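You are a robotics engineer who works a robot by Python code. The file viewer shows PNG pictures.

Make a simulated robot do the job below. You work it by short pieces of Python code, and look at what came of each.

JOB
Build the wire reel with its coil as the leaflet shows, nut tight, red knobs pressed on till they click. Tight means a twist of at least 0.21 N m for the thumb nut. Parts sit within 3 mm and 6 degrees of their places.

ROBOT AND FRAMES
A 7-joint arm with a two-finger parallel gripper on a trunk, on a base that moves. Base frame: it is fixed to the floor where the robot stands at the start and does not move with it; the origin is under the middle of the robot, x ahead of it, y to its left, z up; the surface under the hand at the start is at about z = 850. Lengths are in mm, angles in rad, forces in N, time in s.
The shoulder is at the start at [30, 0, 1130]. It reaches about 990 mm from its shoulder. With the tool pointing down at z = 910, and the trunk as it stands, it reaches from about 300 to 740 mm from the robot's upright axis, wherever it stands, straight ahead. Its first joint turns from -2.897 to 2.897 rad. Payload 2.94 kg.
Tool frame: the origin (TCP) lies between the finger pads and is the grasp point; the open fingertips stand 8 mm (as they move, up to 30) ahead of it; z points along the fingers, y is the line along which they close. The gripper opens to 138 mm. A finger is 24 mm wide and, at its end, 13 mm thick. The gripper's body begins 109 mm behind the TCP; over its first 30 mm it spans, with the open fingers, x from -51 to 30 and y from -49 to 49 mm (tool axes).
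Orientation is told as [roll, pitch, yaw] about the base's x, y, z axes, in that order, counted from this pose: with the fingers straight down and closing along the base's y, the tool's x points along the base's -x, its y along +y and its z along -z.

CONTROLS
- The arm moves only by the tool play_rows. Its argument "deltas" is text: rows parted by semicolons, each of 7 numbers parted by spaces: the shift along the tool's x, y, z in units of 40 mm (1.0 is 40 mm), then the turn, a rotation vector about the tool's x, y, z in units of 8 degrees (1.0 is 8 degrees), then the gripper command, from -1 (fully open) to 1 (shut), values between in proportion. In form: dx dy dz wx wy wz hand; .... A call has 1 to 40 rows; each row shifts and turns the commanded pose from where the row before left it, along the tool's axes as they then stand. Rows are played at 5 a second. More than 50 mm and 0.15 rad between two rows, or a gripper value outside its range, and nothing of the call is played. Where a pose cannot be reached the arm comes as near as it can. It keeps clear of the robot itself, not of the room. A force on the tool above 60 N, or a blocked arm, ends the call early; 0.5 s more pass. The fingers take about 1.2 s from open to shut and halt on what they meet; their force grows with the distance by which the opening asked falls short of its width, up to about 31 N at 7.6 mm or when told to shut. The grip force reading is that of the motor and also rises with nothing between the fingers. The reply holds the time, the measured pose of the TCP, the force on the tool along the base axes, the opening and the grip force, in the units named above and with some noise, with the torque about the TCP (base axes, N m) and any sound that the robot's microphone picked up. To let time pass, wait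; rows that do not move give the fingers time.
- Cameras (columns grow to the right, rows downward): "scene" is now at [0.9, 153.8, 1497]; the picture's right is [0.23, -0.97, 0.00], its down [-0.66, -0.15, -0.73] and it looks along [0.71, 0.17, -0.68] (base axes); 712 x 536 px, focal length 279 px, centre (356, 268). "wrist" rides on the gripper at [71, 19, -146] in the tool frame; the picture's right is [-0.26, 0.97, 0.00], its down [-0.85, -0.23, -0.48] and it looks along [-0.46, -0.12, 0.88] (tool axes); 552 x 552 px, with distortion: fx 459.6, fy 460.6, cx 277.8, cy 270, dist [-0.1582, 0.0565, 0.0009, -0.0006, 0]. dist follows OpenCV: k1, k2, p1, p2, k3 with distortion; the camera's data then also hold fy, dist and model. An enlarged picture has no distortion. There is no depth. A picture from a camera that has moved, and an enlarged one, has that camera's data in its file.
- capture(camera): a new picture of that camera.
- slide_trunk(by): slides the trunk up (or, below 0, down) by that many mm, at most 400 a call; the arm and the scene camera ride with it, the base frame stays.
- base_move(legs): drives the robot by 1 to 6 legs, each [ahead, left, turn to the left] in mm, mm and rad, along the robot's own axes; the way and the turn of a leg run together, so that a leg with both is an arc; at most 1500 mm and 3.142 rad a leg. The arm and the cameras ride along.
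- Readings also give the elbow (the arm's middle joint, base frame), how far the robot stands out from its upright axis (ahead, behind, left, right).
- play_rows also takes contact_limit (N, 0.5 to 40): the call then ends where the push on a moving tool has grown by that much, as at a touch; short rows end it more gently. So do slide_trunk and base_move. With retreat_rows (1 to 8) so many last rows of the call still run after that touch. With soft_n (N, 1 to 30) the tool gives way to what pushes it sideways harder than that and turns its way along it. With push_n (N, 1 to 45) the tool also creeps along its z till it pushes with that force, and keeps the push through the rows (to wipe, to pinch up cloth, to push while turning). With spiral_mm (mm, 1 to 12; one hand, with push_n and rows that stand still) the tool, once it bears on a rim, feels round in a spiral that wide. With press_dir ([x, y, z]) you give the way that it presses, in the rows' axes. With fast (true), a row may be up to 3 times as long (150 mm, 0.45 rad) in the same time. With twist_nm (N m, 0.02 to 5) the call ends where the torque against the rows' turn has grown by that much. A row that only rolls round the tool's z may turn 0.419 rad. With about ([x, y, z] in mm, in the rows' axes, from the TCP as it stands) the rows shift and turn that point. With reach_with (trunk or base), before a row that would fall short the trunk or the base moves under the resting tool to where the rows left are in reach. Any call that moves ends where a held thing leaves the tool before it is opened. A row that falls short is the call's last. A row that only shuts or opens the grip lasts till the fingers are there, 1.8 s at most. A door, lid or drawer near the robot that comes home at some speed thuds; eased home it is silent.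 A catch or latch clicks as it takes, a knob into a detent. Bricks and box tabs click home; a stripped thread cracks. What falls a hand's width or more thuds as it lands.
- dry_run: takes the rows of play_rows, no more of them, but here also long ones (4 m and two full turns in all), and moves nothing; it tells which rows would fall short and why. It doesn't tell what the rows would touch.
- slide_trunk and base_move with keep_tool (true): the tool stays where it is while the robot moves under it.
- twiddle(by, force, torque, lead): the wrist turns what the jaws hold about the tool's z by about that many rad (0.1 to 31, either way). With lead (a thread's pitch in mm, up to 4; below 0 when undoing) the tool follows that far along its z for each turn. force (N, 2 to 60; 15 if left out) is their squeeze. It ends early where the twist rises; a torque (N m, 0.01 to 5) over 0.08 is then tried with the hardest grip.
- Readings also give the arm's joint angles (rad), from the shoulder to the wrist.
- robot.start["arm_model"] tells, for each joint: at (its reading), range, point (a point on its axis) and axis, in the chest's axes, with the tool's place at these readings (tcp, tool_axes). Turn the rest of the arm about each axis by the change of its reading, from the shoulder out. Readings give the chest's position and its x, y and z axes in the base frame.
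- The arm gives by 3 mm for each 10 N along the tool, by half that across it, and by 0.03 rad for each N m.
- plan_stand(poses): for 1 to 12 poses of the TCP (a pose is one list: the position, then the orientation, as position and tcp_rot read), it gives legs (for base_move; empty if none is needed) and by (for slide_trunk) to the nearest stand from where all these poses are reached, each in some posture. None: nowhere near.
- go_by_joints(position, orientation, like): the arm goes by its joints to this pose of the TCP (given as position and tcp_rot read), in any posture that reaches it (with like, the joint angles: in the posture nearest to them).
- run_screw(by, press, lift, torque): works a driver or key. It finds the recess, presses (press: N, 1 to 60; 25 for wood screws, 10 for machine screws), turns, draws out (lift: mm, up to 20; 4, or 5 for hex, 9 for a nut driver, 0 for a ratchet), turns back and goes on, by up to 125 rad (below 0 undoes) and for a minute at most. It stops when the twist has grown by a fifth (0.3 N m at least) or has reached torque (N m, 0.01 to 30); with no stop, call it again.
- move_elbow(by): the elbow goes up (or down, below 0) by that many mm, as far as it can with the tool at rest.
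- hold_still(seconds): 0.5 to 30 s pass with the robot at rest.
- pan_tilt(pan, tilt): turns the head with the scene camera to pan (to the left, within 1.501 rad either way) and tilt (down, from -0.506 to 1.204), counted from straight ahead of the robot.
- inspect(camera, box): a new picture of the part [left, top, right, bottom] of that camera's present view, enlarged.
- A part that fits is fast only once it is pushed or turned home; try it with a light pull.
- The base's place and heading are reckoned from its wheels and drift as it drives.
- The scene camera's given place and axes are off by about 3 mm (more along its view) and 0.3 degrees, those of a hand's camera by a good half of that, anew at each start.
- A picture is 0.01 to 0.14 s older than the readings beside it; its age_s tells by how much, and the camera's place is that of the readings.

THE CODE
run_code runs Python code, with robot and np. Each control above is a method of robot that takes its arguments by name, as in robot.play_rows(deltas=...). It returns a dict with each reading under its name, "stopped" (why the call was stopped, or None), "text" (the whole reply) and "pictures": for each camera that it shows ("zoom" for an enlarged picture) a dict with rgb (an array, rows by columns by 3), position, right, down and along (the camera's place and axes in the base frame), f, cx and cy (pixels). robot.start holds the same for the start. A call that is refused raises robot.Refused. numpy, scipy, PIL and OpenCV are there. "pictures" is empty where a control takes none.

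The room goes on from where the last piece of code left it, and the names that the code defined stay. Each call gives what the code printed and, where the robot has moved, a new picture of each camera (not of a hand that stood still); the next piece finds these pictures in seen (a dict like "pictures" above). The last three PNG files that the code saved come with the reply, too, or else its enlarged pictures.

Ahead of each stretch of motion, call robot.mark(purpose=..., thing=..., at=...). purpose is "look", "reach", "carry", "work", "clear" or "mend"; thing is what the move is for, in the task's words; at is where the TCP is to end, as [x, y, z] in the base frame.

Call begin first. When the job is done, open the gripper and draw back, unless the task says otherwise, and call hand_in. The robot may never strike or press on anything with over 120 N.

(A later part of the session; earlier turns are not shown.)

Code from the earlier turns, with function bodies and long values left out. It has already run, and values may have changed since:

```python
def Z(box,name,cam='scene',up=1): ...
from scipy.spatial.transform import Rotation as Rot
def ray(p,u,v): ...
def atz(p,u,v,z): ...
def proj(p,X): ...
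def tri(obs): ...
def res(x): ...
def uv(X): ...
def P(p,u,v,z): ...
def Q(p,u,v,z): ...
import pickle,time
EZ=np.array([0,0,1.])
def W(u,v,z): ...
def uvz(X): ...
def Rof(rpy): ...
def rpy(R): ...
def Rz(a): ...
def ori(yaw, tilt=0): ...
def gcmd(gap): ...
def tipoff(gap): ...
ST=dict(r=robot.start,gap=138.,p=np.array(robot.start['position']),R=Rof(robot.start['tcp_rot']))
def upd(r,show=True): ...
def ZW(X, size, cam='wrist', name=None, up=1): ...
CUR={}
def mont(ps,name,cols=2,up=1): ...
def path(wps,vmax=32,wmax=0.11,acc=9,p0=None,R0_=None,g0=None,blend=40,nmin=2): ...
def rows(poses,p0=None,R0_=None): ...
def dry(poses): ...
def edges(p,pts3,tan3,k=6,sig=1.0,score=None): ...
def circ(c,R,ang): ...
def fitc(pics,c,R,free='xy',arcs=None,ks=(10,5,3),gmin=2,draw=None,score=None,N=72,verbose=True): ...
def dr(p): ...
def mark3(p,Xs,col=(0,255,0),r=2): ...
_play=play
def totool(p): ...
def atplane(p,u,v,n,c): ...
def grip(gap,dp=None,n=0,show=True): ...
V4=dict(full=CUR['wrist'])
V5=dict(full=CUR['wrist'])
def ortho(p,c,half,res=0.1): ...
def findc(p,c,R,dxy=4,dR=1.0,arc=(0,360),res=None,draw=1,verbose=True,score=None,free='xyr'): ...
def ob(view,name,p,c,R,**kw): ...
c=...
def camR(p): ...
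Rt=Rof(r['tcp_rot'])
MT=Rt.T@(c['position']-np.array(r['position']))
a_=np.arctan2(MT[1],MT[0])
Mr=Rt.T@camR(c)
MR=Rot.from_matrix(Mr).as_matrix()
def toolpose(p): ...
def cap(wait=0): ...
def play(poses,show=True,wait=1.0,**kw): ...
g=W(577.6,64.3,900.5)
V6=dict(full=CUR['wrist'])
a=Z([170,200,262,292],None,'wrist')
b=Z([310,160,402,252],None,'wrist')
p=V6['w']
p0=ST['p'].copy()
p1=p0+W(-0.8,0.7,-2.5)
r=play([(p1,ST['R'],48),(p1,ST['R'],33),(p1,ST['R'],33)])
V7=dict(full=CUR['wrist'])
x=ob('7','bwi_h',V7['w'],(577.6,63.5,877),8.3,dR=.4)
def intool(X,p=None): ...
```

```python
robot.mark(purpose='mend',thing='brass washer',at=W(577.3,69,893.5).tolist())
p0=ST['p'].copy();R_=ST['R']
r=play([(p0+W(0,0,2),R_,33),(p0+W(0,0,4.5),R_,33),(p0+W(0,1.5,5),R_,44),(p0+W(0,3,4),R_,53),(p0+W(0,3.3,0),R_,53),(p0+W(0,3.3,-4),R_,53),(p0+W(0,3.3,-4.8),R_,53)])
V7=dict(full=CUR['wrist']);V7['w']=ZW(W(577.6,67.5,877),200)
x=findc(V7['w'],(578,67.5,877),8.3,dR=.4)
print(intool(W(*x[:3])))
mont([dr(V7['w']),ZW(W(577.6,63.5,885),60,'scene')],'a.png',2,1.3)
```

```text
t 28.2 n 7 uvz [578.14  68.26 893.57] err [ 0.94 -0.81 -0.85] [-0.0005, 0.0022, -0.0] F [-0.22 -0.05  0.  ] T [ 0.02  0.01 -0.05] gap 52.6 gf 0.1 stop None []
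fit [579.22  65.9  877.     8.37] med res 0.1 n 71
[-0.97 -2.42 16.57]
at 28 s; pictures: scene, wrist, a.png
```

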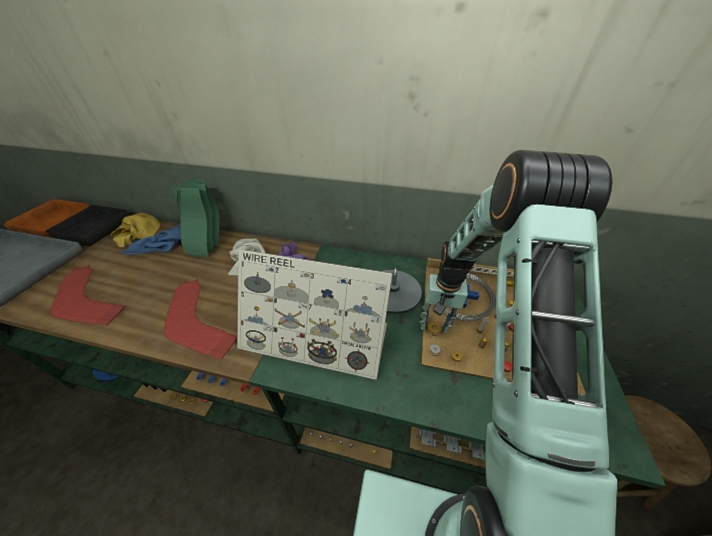

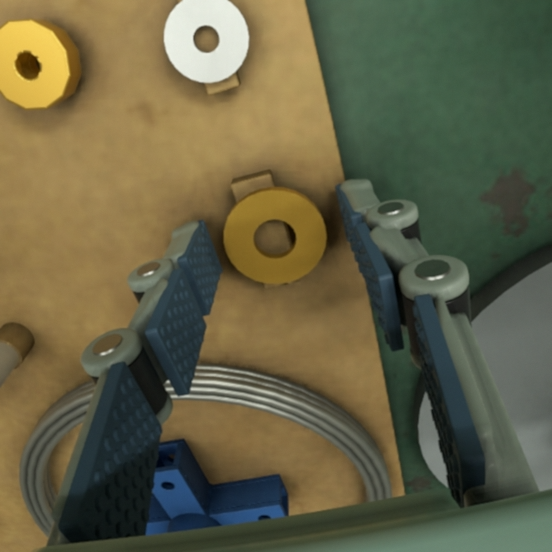

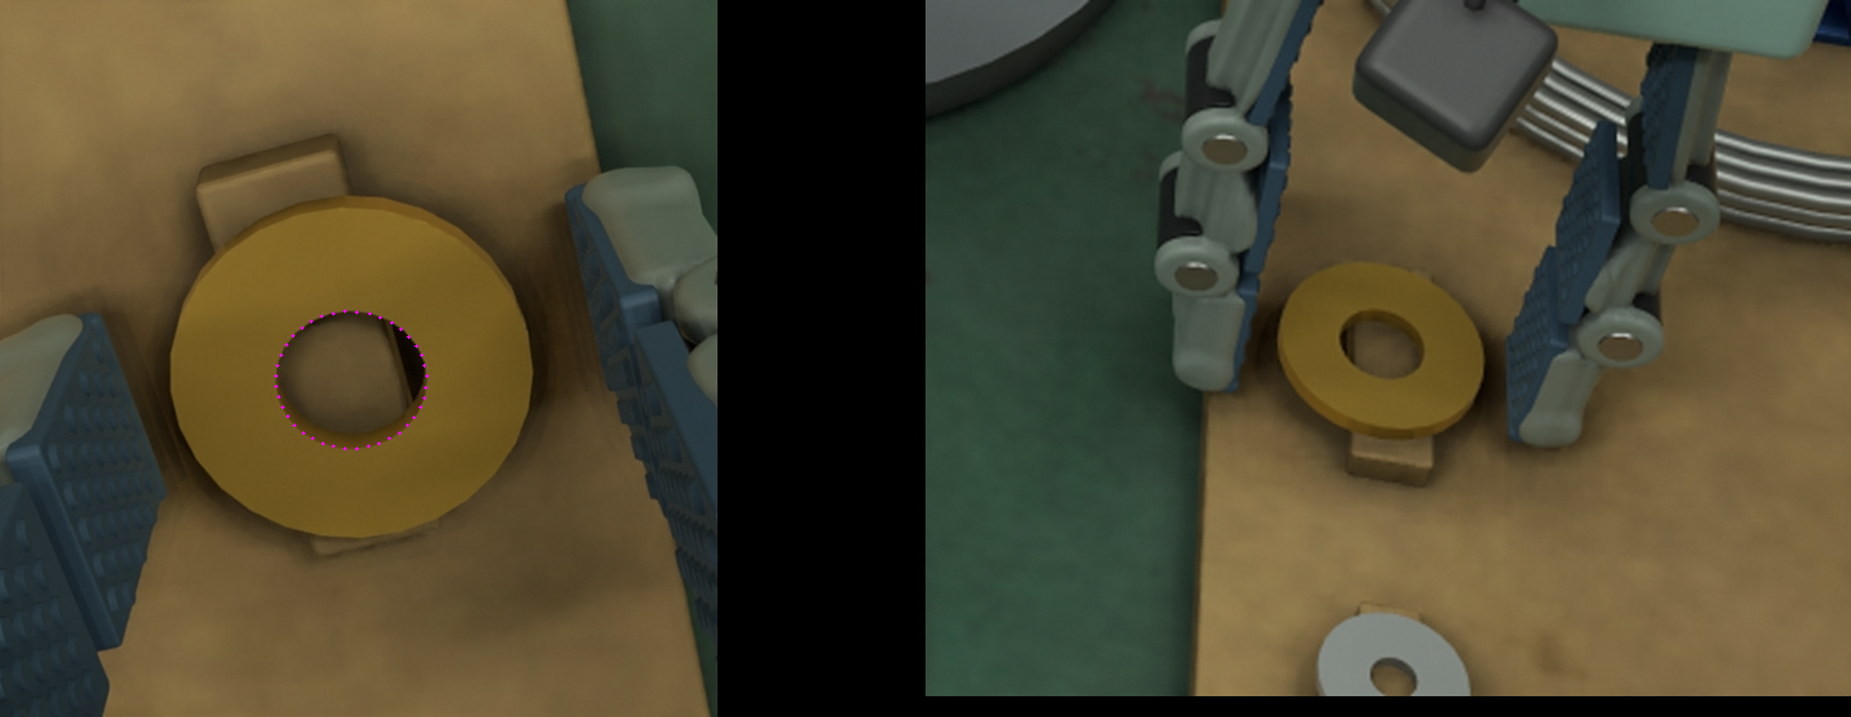

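```python
robot.mark(purpose='reach',thing='brass washer',at=ST['p'].tolist())
p1=ST['p']+W(0,-0.6,0)
r=play([(p1,ST['R'],44),(p1,ST['R'],33),(p1,ST['R'],33)])
V8=dict(full=CUR['wrist']);V8['w']=ZW(W(579,66,877),200)
x=findc(V8['w'],(579,66,877),8.3,dR=.4);x2=findc(V8['w'],x[:3],20,arc=(-50,50),dxy=1,dR=.3)
print(intool(W(*x[:3])))
mont([dr(V8['w']),ZW(W(577.6,63.5,885),60,'scene')],'a.png',2,1.3)
```

```text
t 29.5 n 3 uvz [578.19  67.42 893.65] err [ 0.05 -0.24  0.08] [0.0006, -0.0012, -0.0019] F [0.01 0.03 0.  ] T [-0.    0.03 -0.02] gap 39.6 gf 23.5 stop None []
fit [579.46  65.97 877.     8.37] med res 0.11 n 71
fit [579.34  65.96 877.    20.18] med res 0.16 n 72
[-1.16 -1.53 16.65]
at 30 s; pictures: scene, wrist, a.png
```

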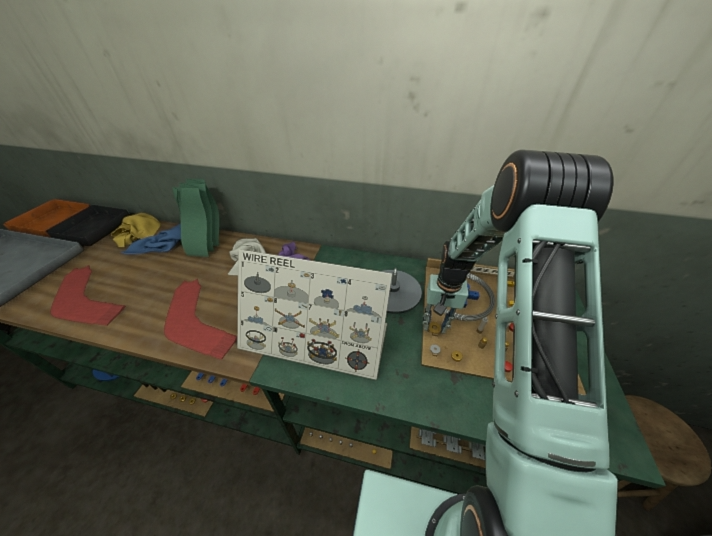

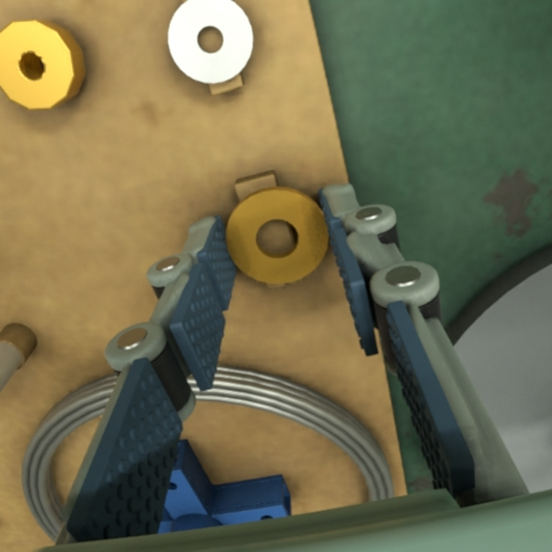

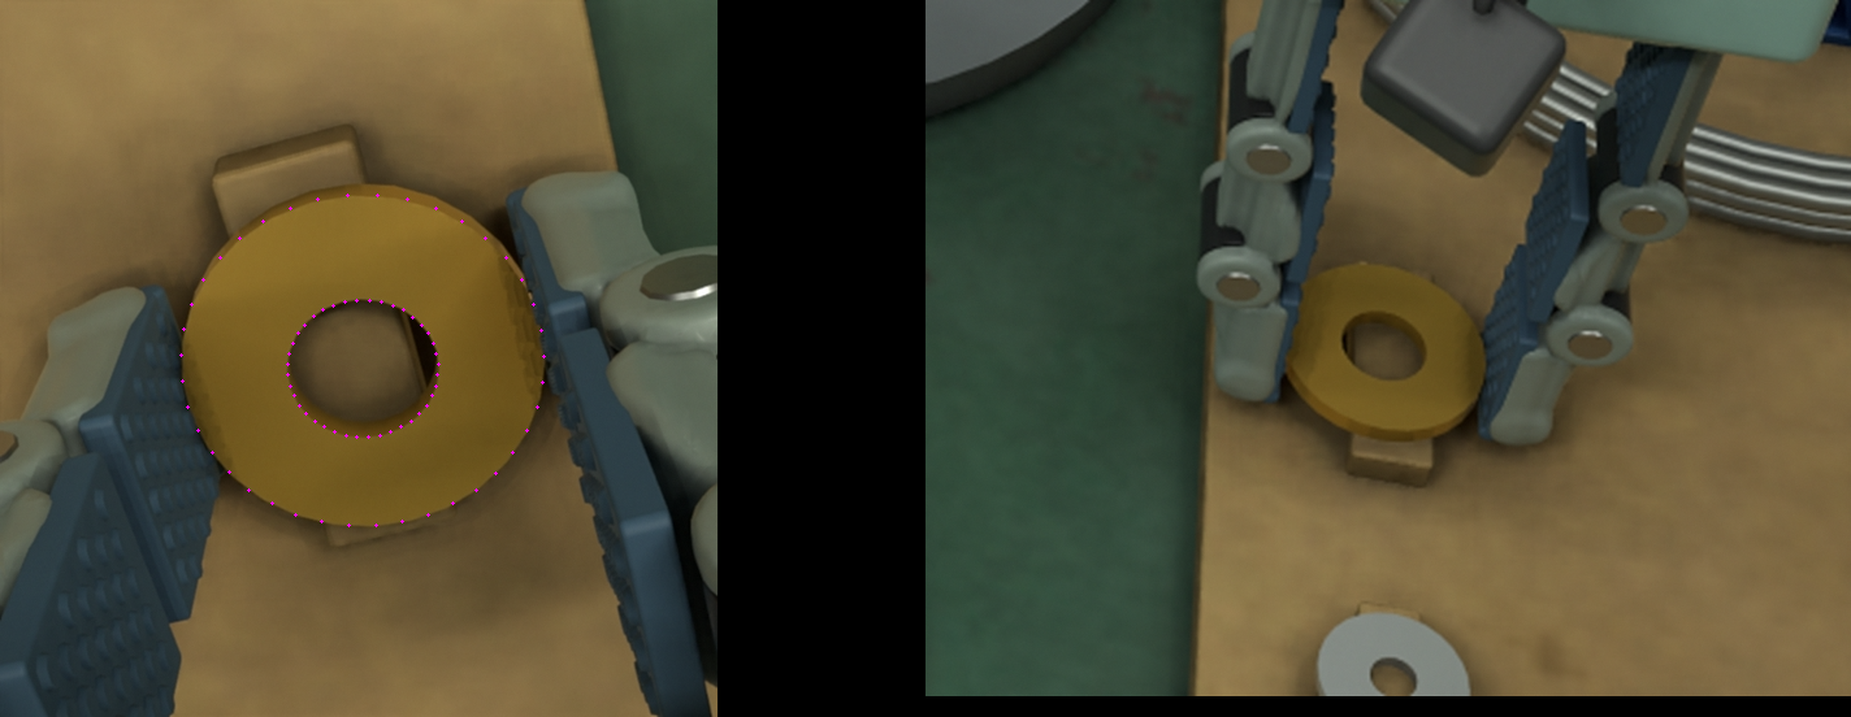

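```python
robot.mark(purpose='carry',thing='brass washer',at=W(713,214,918).tolist())
p0=ST['p'].copy();Rw=ori(0.034)
r=play(path([(p0+W(0,0,60),Rw,33),(W(620,130,1015),None,None),(W(670,208,1022),None,None)],vmax=28,acc=7,blend=35))
V9=dict(full=CUR['wrist']);V9['tip']=ZW(W(712,213,960),100);V9['boss']=ZW(W(712,213,895),130);V9['w']=ZW(ST['p']-EZ*15,170)
mont([V9['tip'],V9['boss'],V9['w']],'a.png',3)
```

```text
t 32.3 n 12 uvz [ 670.49  209.13 1020.82] err [ 0.49  1.13 -1.18] [-0.0004, 0.0046, -0.0008] F [-0.15  0.24  0.4 ] T [0.02 0.   0.03] gap 39.6 gf 24.8 stop None []
at 32 s; pictures: scene, wrist, a.png
```

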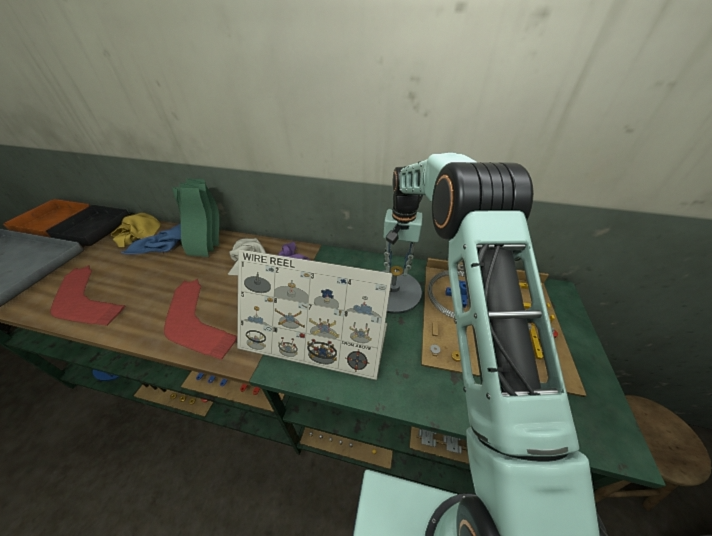

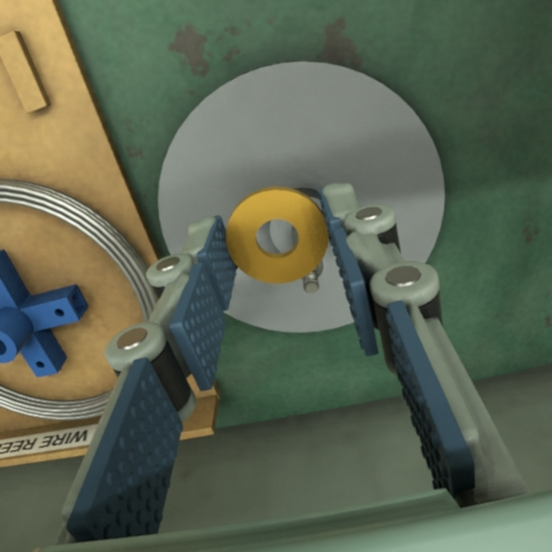

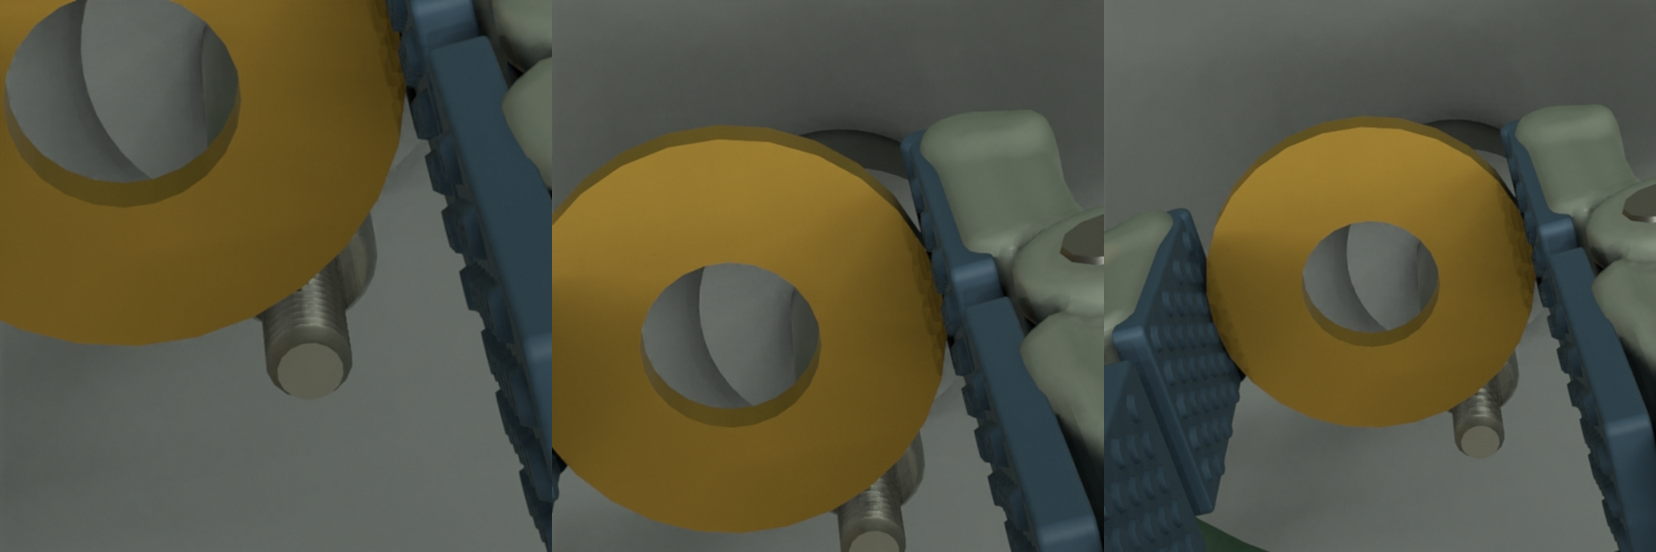

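```python
V9['disc']=ZW(W(712,213,868),310)
xd=findc(V9['disc'],(712,213.5,869),99.5,dxy=5,dR=2,arc=(100,260),draw=None)
xd=fitc(V9['disc'],xd[:3],xd[3],'xyr',ks=(2.5,2),draw=1,N=200,gmin=4)
for z in(866,868,870): fitc(V9['disc'],uvz(atz(V9['disc'],*proj(V9['disc'],W(*xd[:3])),z)),xd[3]*(V9['disc']['position'][2]-z)/(V9['disc']['position'][2]-869),'xyr',ks=(2,),N=200,gmin=4)
c=uvz(atz(V9['tip'],310,371,971));xt=ob('9','tip',V9['tip'],c,2.8,dxy=1,dR=.5)
c=uvz(atz(V4['tip'],865-552,398,971));xt4=ob('4','tip',V4['tip'],c,2.8,dxy=1,dR=.5)
print(tri([(V9['tip'],*proj(V9['tip'],W(*xt[:3]))),(V4['tip'],*proj(V4['tip'],W(*xt4[:3])))]))
X=tri([(V9['tip'],*proj(V9['tip'],W(*xt[:3]))),(V4['tip'],*proj(V4['tip'],W(*xt4[:3])))])[0];print(uvz(X))
hw=ST['p']+ST['R']@np.array([-.55,-1.35,15.3])
xh=findc(V9['w'],uvz(hw),8.3,dxy=2,dR=.3);xo=findc(V9['w'],xh[:3],20,dxy=1,dR=.3,arc=(-50,50));print(intool(W(*xh[:3])))
mont([dr(V9['disc']),dr(V9['tip']),dr(V4['tip'])],'a.png',3)
```

```text
fit [716.26 214.4  869.   100.34] med res 0.15 n 72
fit [716.08 214.41 869.   100.2 ] med res 0.16 n 166
fit [717.24 214.3  866.   101.21] med res 0.16 n 167
fit [716.47 214.37 868.   100.54] med res 0.16 n 167
fit [715.69 214.45 870.    99.87] med res 0.16 n 167
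9 tip fit [716.07 214.56 971.     2.96] med res 0.12 n 68
4 tip fit [710.26 213.72 971.     2.89] med res 0.16 n 72
(array([644.63, 383.88, 965.94]), [0.33348533639887806, 0.3334853363988894])
[718.93 214.62 965.94]
fit [ 671.04  207.79 1005.52    8.33] med res 0.15 n 70
fit [ 670.83  207.79 1005.52   20.  ] med res 0.19 n 71
[-0.57 -1.36 15.3 ]
at 32 s; pictures: a.png
```

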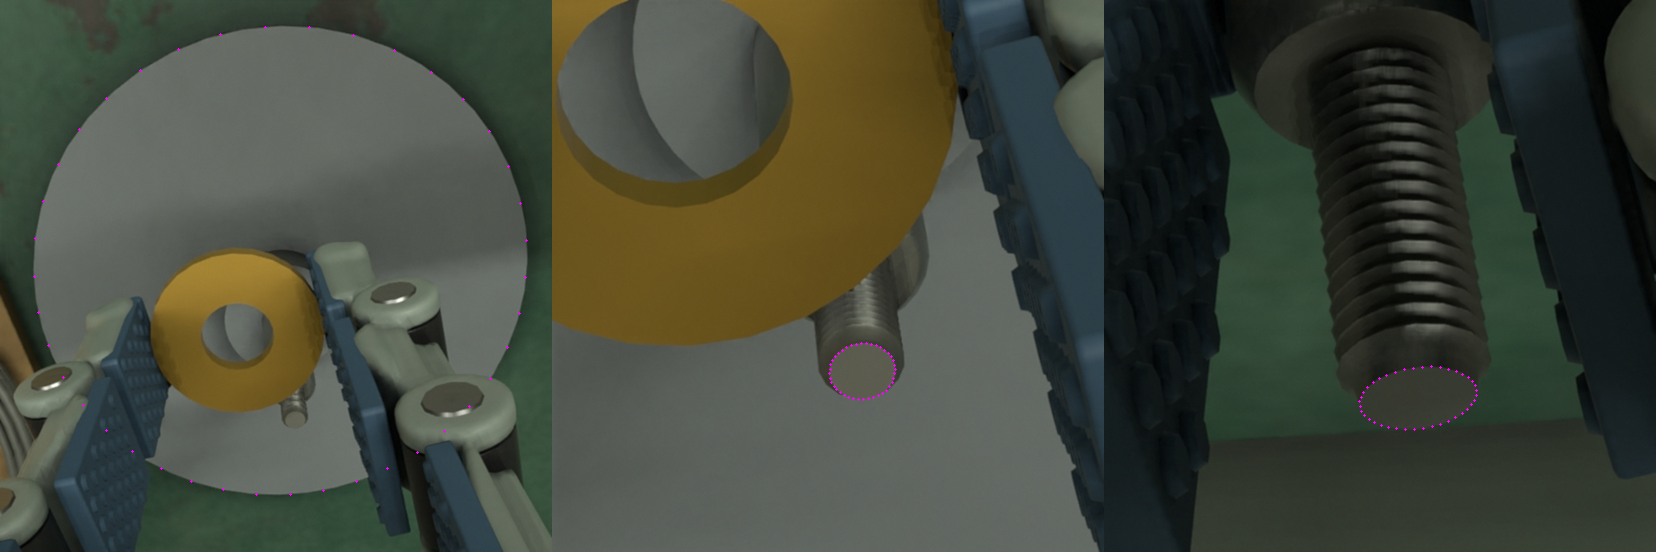

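```python
V9['ss']=ZW(W(715,205,900),119,'scene')
for p in(V4['ss'],V9['ss']):
    print(p['position'],np.round(p['along'],4).tolist())
    findc(p,(723,215,868),100,dxy=8,dR=2,arc=(-150,-50))
    findc(p,(588,64,877),20,dxy=8,dR=1) if p is V4['ss'] else None
mont([dr(V4['ss']),dr(V9['ss'])],'a.png',2)
for Vx in(V6,V8):
    findc(Vx['full'],(503,61.3,877),14,draw=None)
xx=findc(V5['full'],(714,214,869),100,dxy=6,dR=2,arc=(-175,-50));xx=findc(V6['full'],(714,214,869),100,dxy=6,dR=2,arc=(-175,-110))
mont([dr(V5['full']),dr(V6['full'])],'b.png',2)
```

```text
[ -12.5  184.2 1596.5] [0.6488, 0.3433, -0.6792]
fit [722.3  215.06 868.   100.7 ] med res 0.07 n 72
fit [584.34  63.25 877.    19.91] med res 0.12 n 37
[ -12.   183.8 1596.5] [0.6486, 0.3435, -0.6792]
fit [722.32 215.09 868.   100.67] med res 0.07 n 72
fit [502.48  61.3  877.    14.04] med res 0.04 n 53
fit [503.72  61.28 877.    14.05] med res 0.05 n 57
fit [714.19 214.84 869.    99.94] med res 0.08 n 61
fit [712.26 213.68 869.    97.18] med res 0.09 n 41
at 32 s; pictures: a.png, b.png
```

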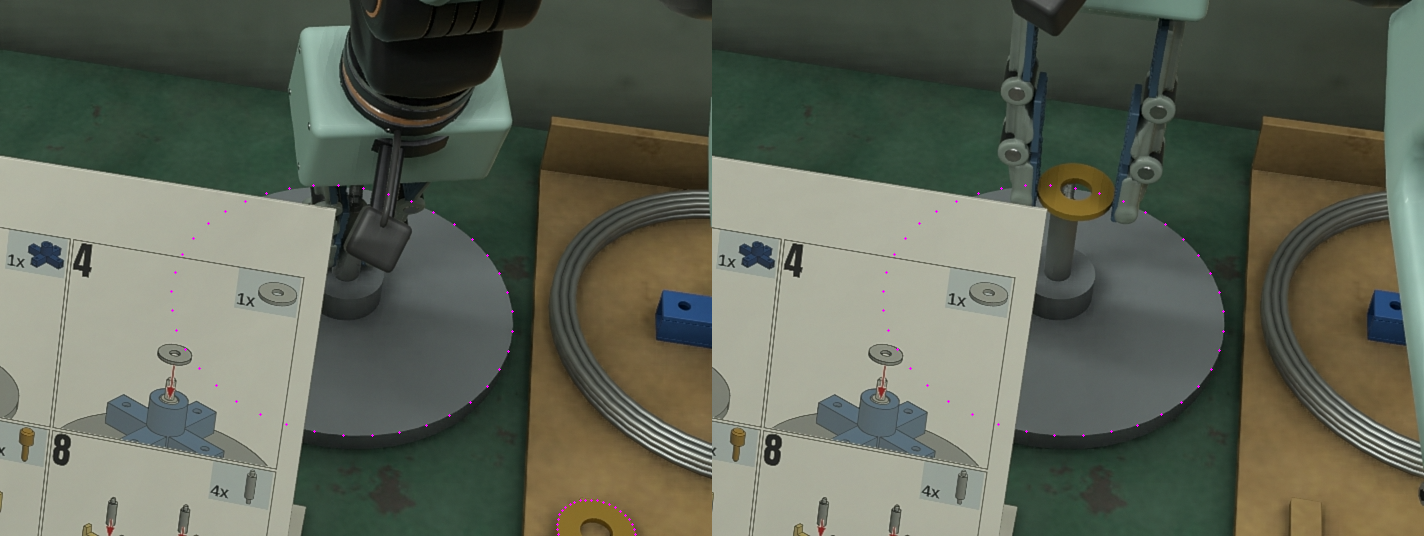

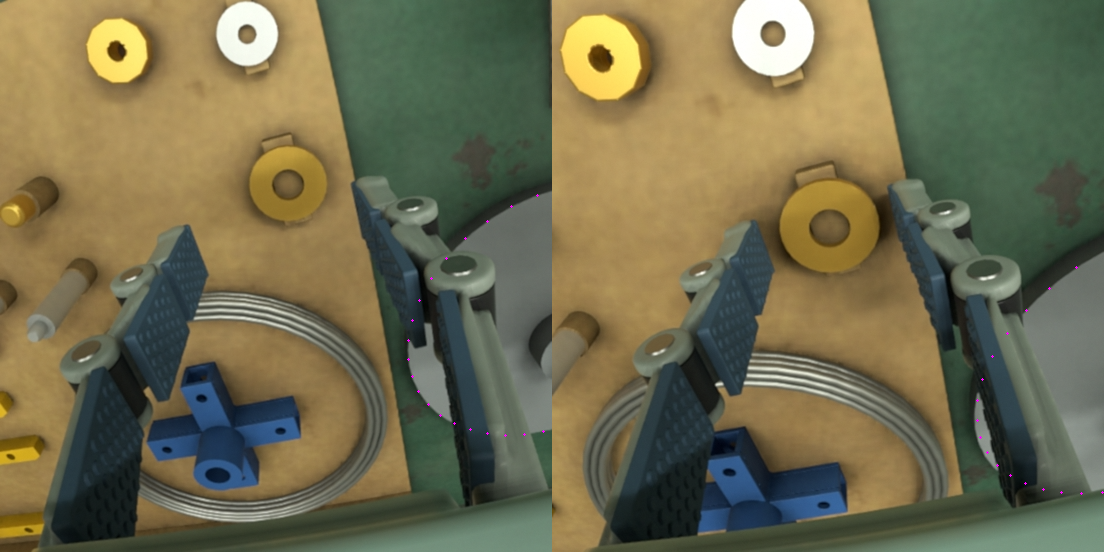

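```python
SP=W(716.0,214.5,0)
hw_t=np.array([-.55,-1.35,15.3])
def tcp_for(X,R,off): return X-R@np.array(off)
g=tcp_for(SP+EZ*958,Rw,hw_t)
r=play(path([(g+EZ*34,Rw,33),(g,Rw,33)],vmax=16,acc=5,blend=10))
print(uvz(r['position']),r['tcp_rot'],rpy(ST['R']).round(4).tolist())
V10=dict(full=CUR['wrist']);V10['w']=ZW(SP+EZ*960,150);V10['disc']=ZW(SP+EZ*869,400)
xh=findc(V10['w'],uvz(ST['p']+ST['R']@hw_t),8.3,dxy=1,dR=.2);print(intool(W(*xh[:3])))
xt=ob('10','tip',V10['w'],(716,214.5,971),2.96,dxy=3,dR=.2)
xd=findc(V10['disc'],(716,214.5,869.5),100,dxy=4,dR=1.5,arc=(100,260),draw=None);xd=fitc(V10['disc'],xd[:3],xd[3],'xyr',ks=(2.5,2),draw=1,N=200,gmin=4)
mont([dr(V10['w']),ZW(SP+EZ*955,60,'scene')],'a.png',2,1.3)
```

```text
t 34.2 n 8 uvz [713.14 215.13 973.32] err [-2.26 -0.7   0.02] [0.0013, -0.0027, 0.0012] F [ 0.19  0.36 -0.9 ] T [-0.01 -0.01  0.01] gap 39.6 gf 24.8 stop None []
[714.63 214.49 974.6 ] [0.001, -0.001, 0.282] [0.0012, -0.0028, 0.2822]
fit [713.82 213.81 958.02   8.33] med res 0.15 n 61
[-0.59 -1.36 15.3 ]
10 tip fit [713.83 214.85 971.     2.97] med res 0.1 n 72
fit [713.84 214.6  869.5  100.12] med res 0.14 n 51
fit [713.72 214.59 869.5  100.04] med res 0.14 n 148
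at 34 s; pictures: scene, wrist, a.png
```

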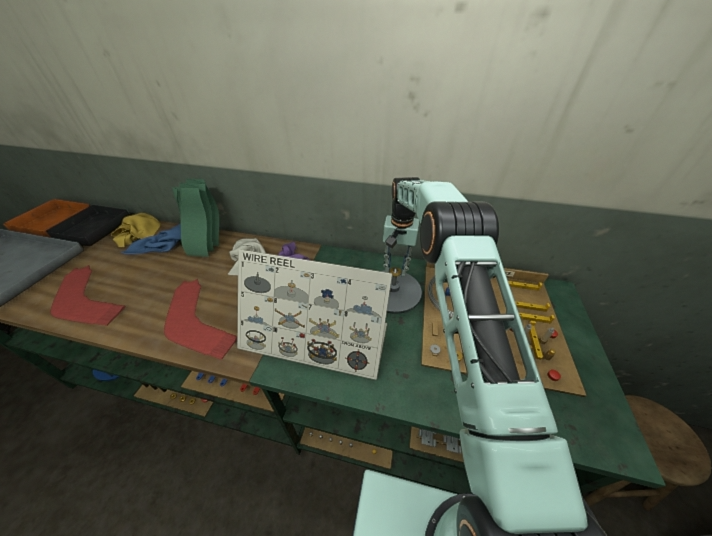

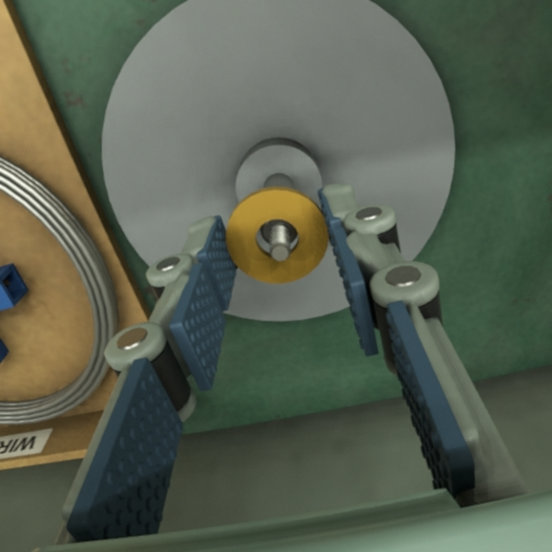

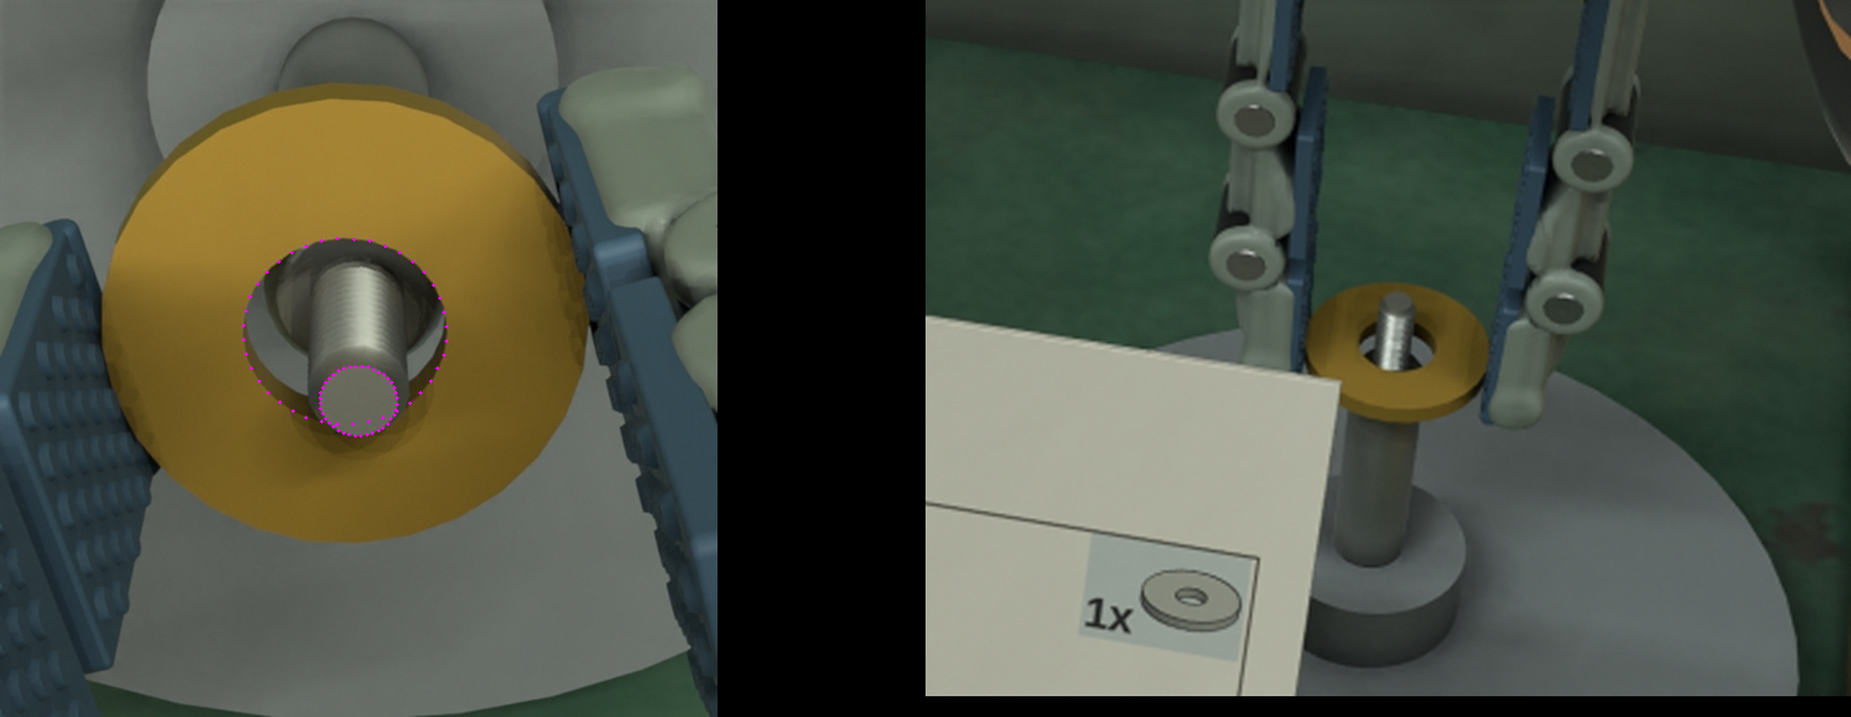

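```python
xb=findc(V10['w'],(713.8,214.7,895),22,dxy=3,dR=.6,arc=(110,250),draw=None)
rel=W(*xt[:3])-W(*xh[:3]);rel[2]=0
# switch to the nominal mount, and keep the commanded pose as the state
MT=np.array([71.3,18.8,-146.2])
a_=0.2646;b_=np.arccos(0.8793)
rt=np.array([-np.sin(a_),np.cos(a_),0]);al=np.array([-np.sin(b_)*np.cos(a_),-np.sin(b_)*np.sin(a_),np.cos(b_)]);MR=np.stack([rt,np.cross(al,rt),al],1)
hw_t=hw_t+np.array([0.62,0.58,0.96])
HIST=[]
def meanR(Rs,w=None): return Rot.from_matrix(np.array(Rs)).mean(weights=w).as_matrix()
def setcam(p,pose):
    t,R=pose;p['raw']=(p['position'].copy(),camR(p));p['position']=t+R@MT;C=R@MR
    p['right'],p['down'],p['along']=C[:,0],C[:,1],C[:,2];p['tool']=(t.copy(),R.copy())
def cap(wait=0,r=None,aim=None,gain=0.3):
    if wait: time.sleep(wait)
    for cn in('wrist','scene'):
        CUR[cn]=robot.capture(camera=cn)['pictures'][cn];CUR[cn]['cam']=cn
    if r is not None:
        pc,Rc=toolpose(CUR['wrist']);pr,Rr=np.array(r['position'],float),Rof(r['tcp_rot'])
        pm,Rm=(pc+pr)/2,meanR([Rc,Rr]);F=np.linalg.norm(r.get('mean force',r['contact_force']))
        ST['meas']=(pm,Rm);HIST.append((aim,pc,Rc,pr,Rr,F,r['stopped']))
        if aim is None or r['stopped']: ST['p'],ST['R']=pm,Rm;ST['view']=(pm,Rm)
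        elif F<2.5:
            gg=gain if np.linalg.norm(pm-aim[0])<2.5 else 0.8
            ST['p']=aim[0]+gg*(pm-aim[0]);ST['R']=meanR([aim[1],Rm],[1-gg,gg]);ST['view']=(ST['p'].copy(),ST['R'].copy())
        else: ST['p'],ST['R']=aim[0].copy(),aim[1].copy();ST['view']=(pm,Rm)
    setcam(CUR['wrist'],ST['view']);CUR['scene']['tool']=ST['view']
def ZW(X,size,cam='wrist',name=None,up=1):
    p=CUR[cam]; c=proj(p,X); H,Wd=p['rgb'].shape[:2]
    w=size;h=size*H/Wd
    l=int(np.clip(c[0]-w/2,0,Wd-w));t=int(np.clip(c[1]-h/2,0,H-h))
    z=Z([l,t,l+w,t+h],name,cam,up); z['tool']=ST['view']; z['cam']=cam
    if cam=='wrist': setcam(z,ST['view'])
    return z
def intool(X,p=None):
    t,R=ST['view'] if p is None else p['tool'];return R.T@(X-t)
def fromtool(x): t,R=ST['view'];return t+R@np.array(x,float)
def report(r,aim=None):
    extra=[l for l in r['text'].split('\n') if not any(l.startswith(k) for k in('clock','position','tcp_rot','contact_force','torque','finger_gap','grasp_force','joint','elbow','trunk travel','robot x','stands out','chest','head pan','mean force'))]
    F=r.get('mean force',r['contact_force']);pm,Rm=ST['meas']
    e='' if aim is None else 'err %s %s'%(uvz(pm-aim[0]),np.round(uvz(Rot.from_matrix(Rm@aim[1].T).as_rotvec()),4).tolist())
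    print('t',r['clock'],'meas',uvz(pm),e,'F',uvz(F),'T',uvz(r['torque']),'gap',r['finger_gap'],'gf',r['grasp_force'],'q7',r['joint angles'][6],'stop',r['stopped'],extra)
def play(poses,show=True,wait=0.8,sync=False,**kw):
    assert len(poses)<=40,len(poses)
    r=robot.play_rows(deltas=rows(poses),**kw);ST['gap']=poses[-1][2];ST['r']=r
    cap(wait,r,None if sync else poses[-1])
    if show: report(r,poses[-1])
    return r
ST['p']=g+Rw@np.array([-.62,-.58,-.96]);ST['R']=Rw.copy();ST['view']=(ST['p'].copy(),Rw.copy())
p0=ST['p']+rel
print(uvz(rel),uvz(p0))
ps_=[(p0-EZ*z,Rw,33) for z in(1,4,8,12,16,21,26,31,36,41,46,50,53,55,57)]
r=play(ps_,contact_limit=6)
mont([ZW(SP+EZ*900,170),ZW(SP+EZ*900,60,'scene')],'a.png',2,1.3)
```

```text
fit [713.65 214.03 895.    21.28] med res 0.09 n 9
[0.01 1.04 0.  ] [716.05 216.31 974.26]
t 37.4 meas [714.83 216.38 920.02] err [-1.22  0.07  2.76] [0.0018, -0.0027, -0.0002] F [-0.53 -0.48  2.1 ] T [-0.08  0.04  0.02] gap 39.6 gf 24.6 q7 0.264 stop None []
at 37 s; pictures: scene, wrist, a.png
```

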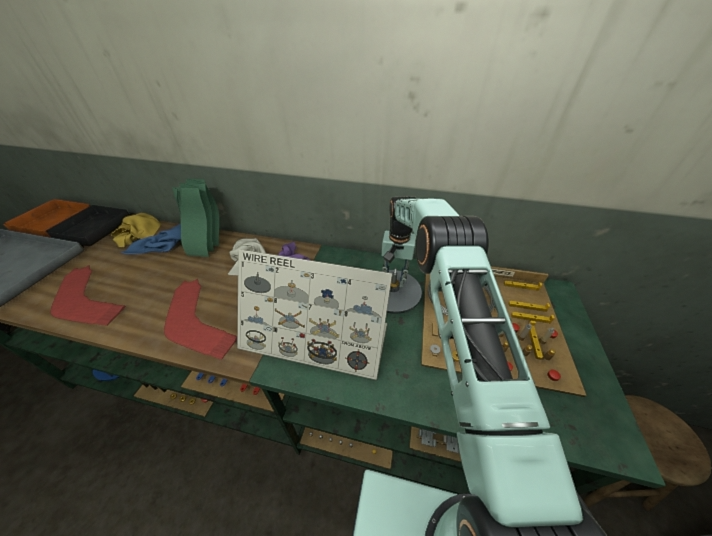

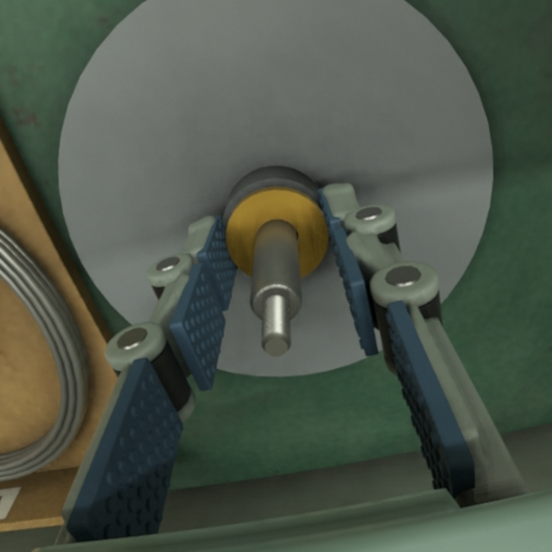

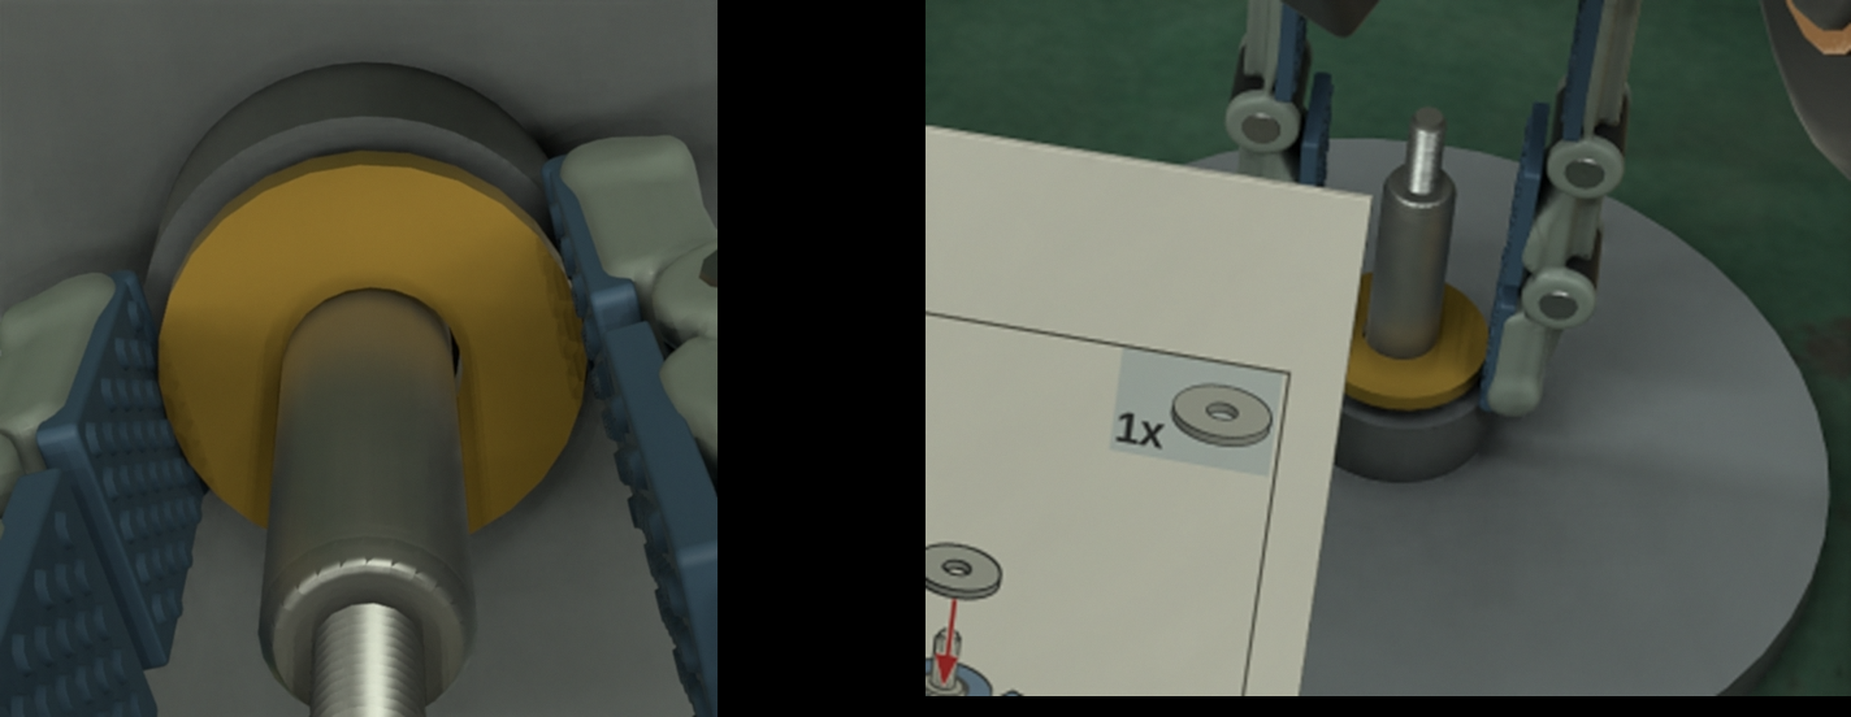

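```python
ST['p']=p0-EZ*57;ST['R']=Rw.copy()
p0=ST['p'].copy()
robot.mark(purpose='clear',thing='brass washer',at=(p0+EZ*90).tolist())
r=play([(p0+EZ*1.5,Rw,48),(p0+EZ*3,Rw,54)],wait=0,show=False)
HB=W(743.5,-20.9,915);Rh=ori(-0.25)
robot.mark(purpose='reach',thing='hub',at=(HB+EZ*1).tolist())
r=play(path([(p0+EZ*98,Rw,54),(HB+W(-5,50,90),Rh,54),(HB+EZ*48,Rh,54)],vmax=30,acc=8,blend=25))
V11=dict(full=CUR['wrist']);V11['h']=ZW(HB-EZ*15,290)
xh=ob('11','hubi',V11['h'],uvz(HB),8.27,dR=.3);xo=ob('11','hubo',V11['h'],xh[:3],16,dR=.3,dxy=1)
for nm,c in dict(hF=(701,-22,887),hL=(742.2,21.2,887),hR=(744,-62.8,887),hB=(785,-19.8,887)).items(): ob('11',nm,V11['h'],c,3.6,dR=.2,dxy=3)
mont([dr(V11['h']),ZW(SP+EZ*900,60,'scene')],'a.png',2,1.3)
```

```text
t 41.6 meas [742.46 -21.43 963.91] err [-1.04 -0.53  0.91] [0.0028, -0.0005, 0.0024] F [0.02 0.1  0.1 ] T [ 0.01 -0.05  0.  ] gap 53.5 gf 0.0 q7 0.166 stop None []
11 hubi fit [743.47 -20.76 915.     8.3 ] med res 0.05 n 72
11 hubo fit [743.46 -20.75 915.    16.04] med res 0.09 n 72
11 hF fit [701.05 -21.85 887.     3.63] med res 0.09 n 72
11 hL fit [741.88  21.34 887.     3.62] med res 0.13 n 72
11 hR fit [744.25 -62.65 887.     3.56] med res 0.17 n 72
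11 hB fit [785.04 -19.52 887.     3.54] med res 0.08 n 72
at 42 s; pictures: scene, wrist, a.png
```

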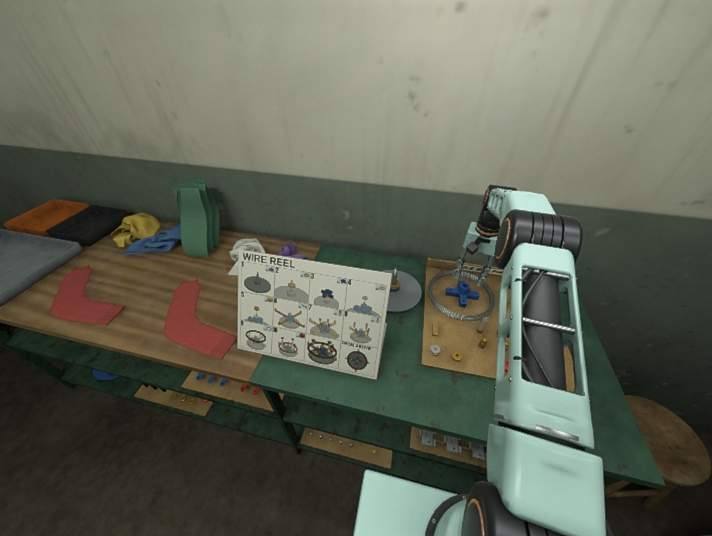

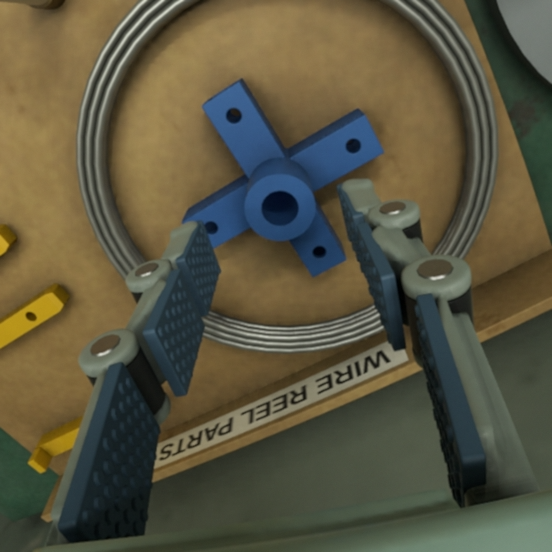

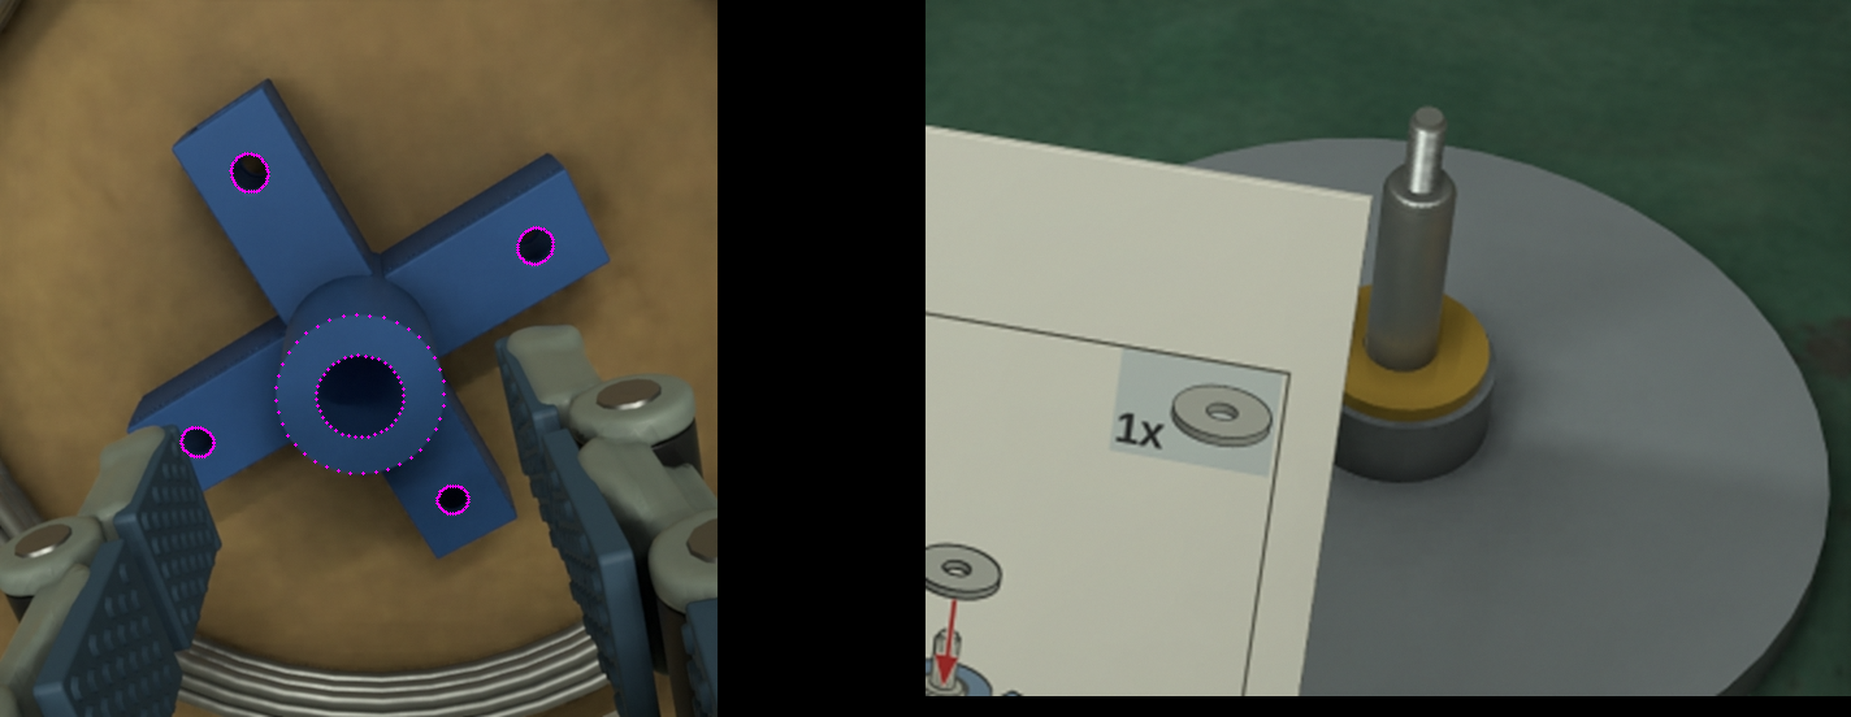

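```python
FC=np.array([0,-0.8,0])
g=tcp_for(W(743.3,-20.7,916),Rh,FC)
r=play(path([(g,Rh,44)],vmax=16,acc=5)+[(g,Rh,20),(g,Rh,20)])
V12=dict(full=CUR['wrist']);V12['h']=ZW(HB-EZ*15,330)
xh=findc(V12['h'],uvz(HB),8.27,dR=.3);hub_top=intool(W(*xh[:3]));print(hub_top)
hs={}
for nm,c in dict(hF=(701,-22,886.5),hL=(742.2,21.2,886.5),hB=(785,-19.8,886.5)).items(): hs[nm]=intool(W(*findc(V12['h'],c,3.6,dR=.2,dxy=3)[:3]))
print(hs)
mont([dr(V12['h'])],'a.png',1,1.3)
```

```text
t 44.0 meas [743.92 -20.18 916.19] err [ 0.42 -0.26  0.19] [0.0024, 0.0009, 0.0028] F [-0.13 -0.04 -0.1 ] T [-0.07 -0.01  0.01] gap 30.8 gf 30.0 q7 0.169 stop None []
fit [743.6  -21.03 915.     8.35] med res 0.04 n 72
[-0.23 -1.    1.06]
fit [701.09 -22.17 886.5    3.65] med res 0.16 n 72
fit [742.07  21.28 886.5    3.65] med res 0.15 n 72
fit [785.47 -19.87 886.5    3.56] med res 0.18 n 72
{'hF': array([ 40.68, -12.61,  29.57]), 'hL': array([11.67, 39.6 , 29.59]), 'hB': array([-40.53,  10.42,  29.54])}
at 44 s; pictures: scene, wrist, a.png
```

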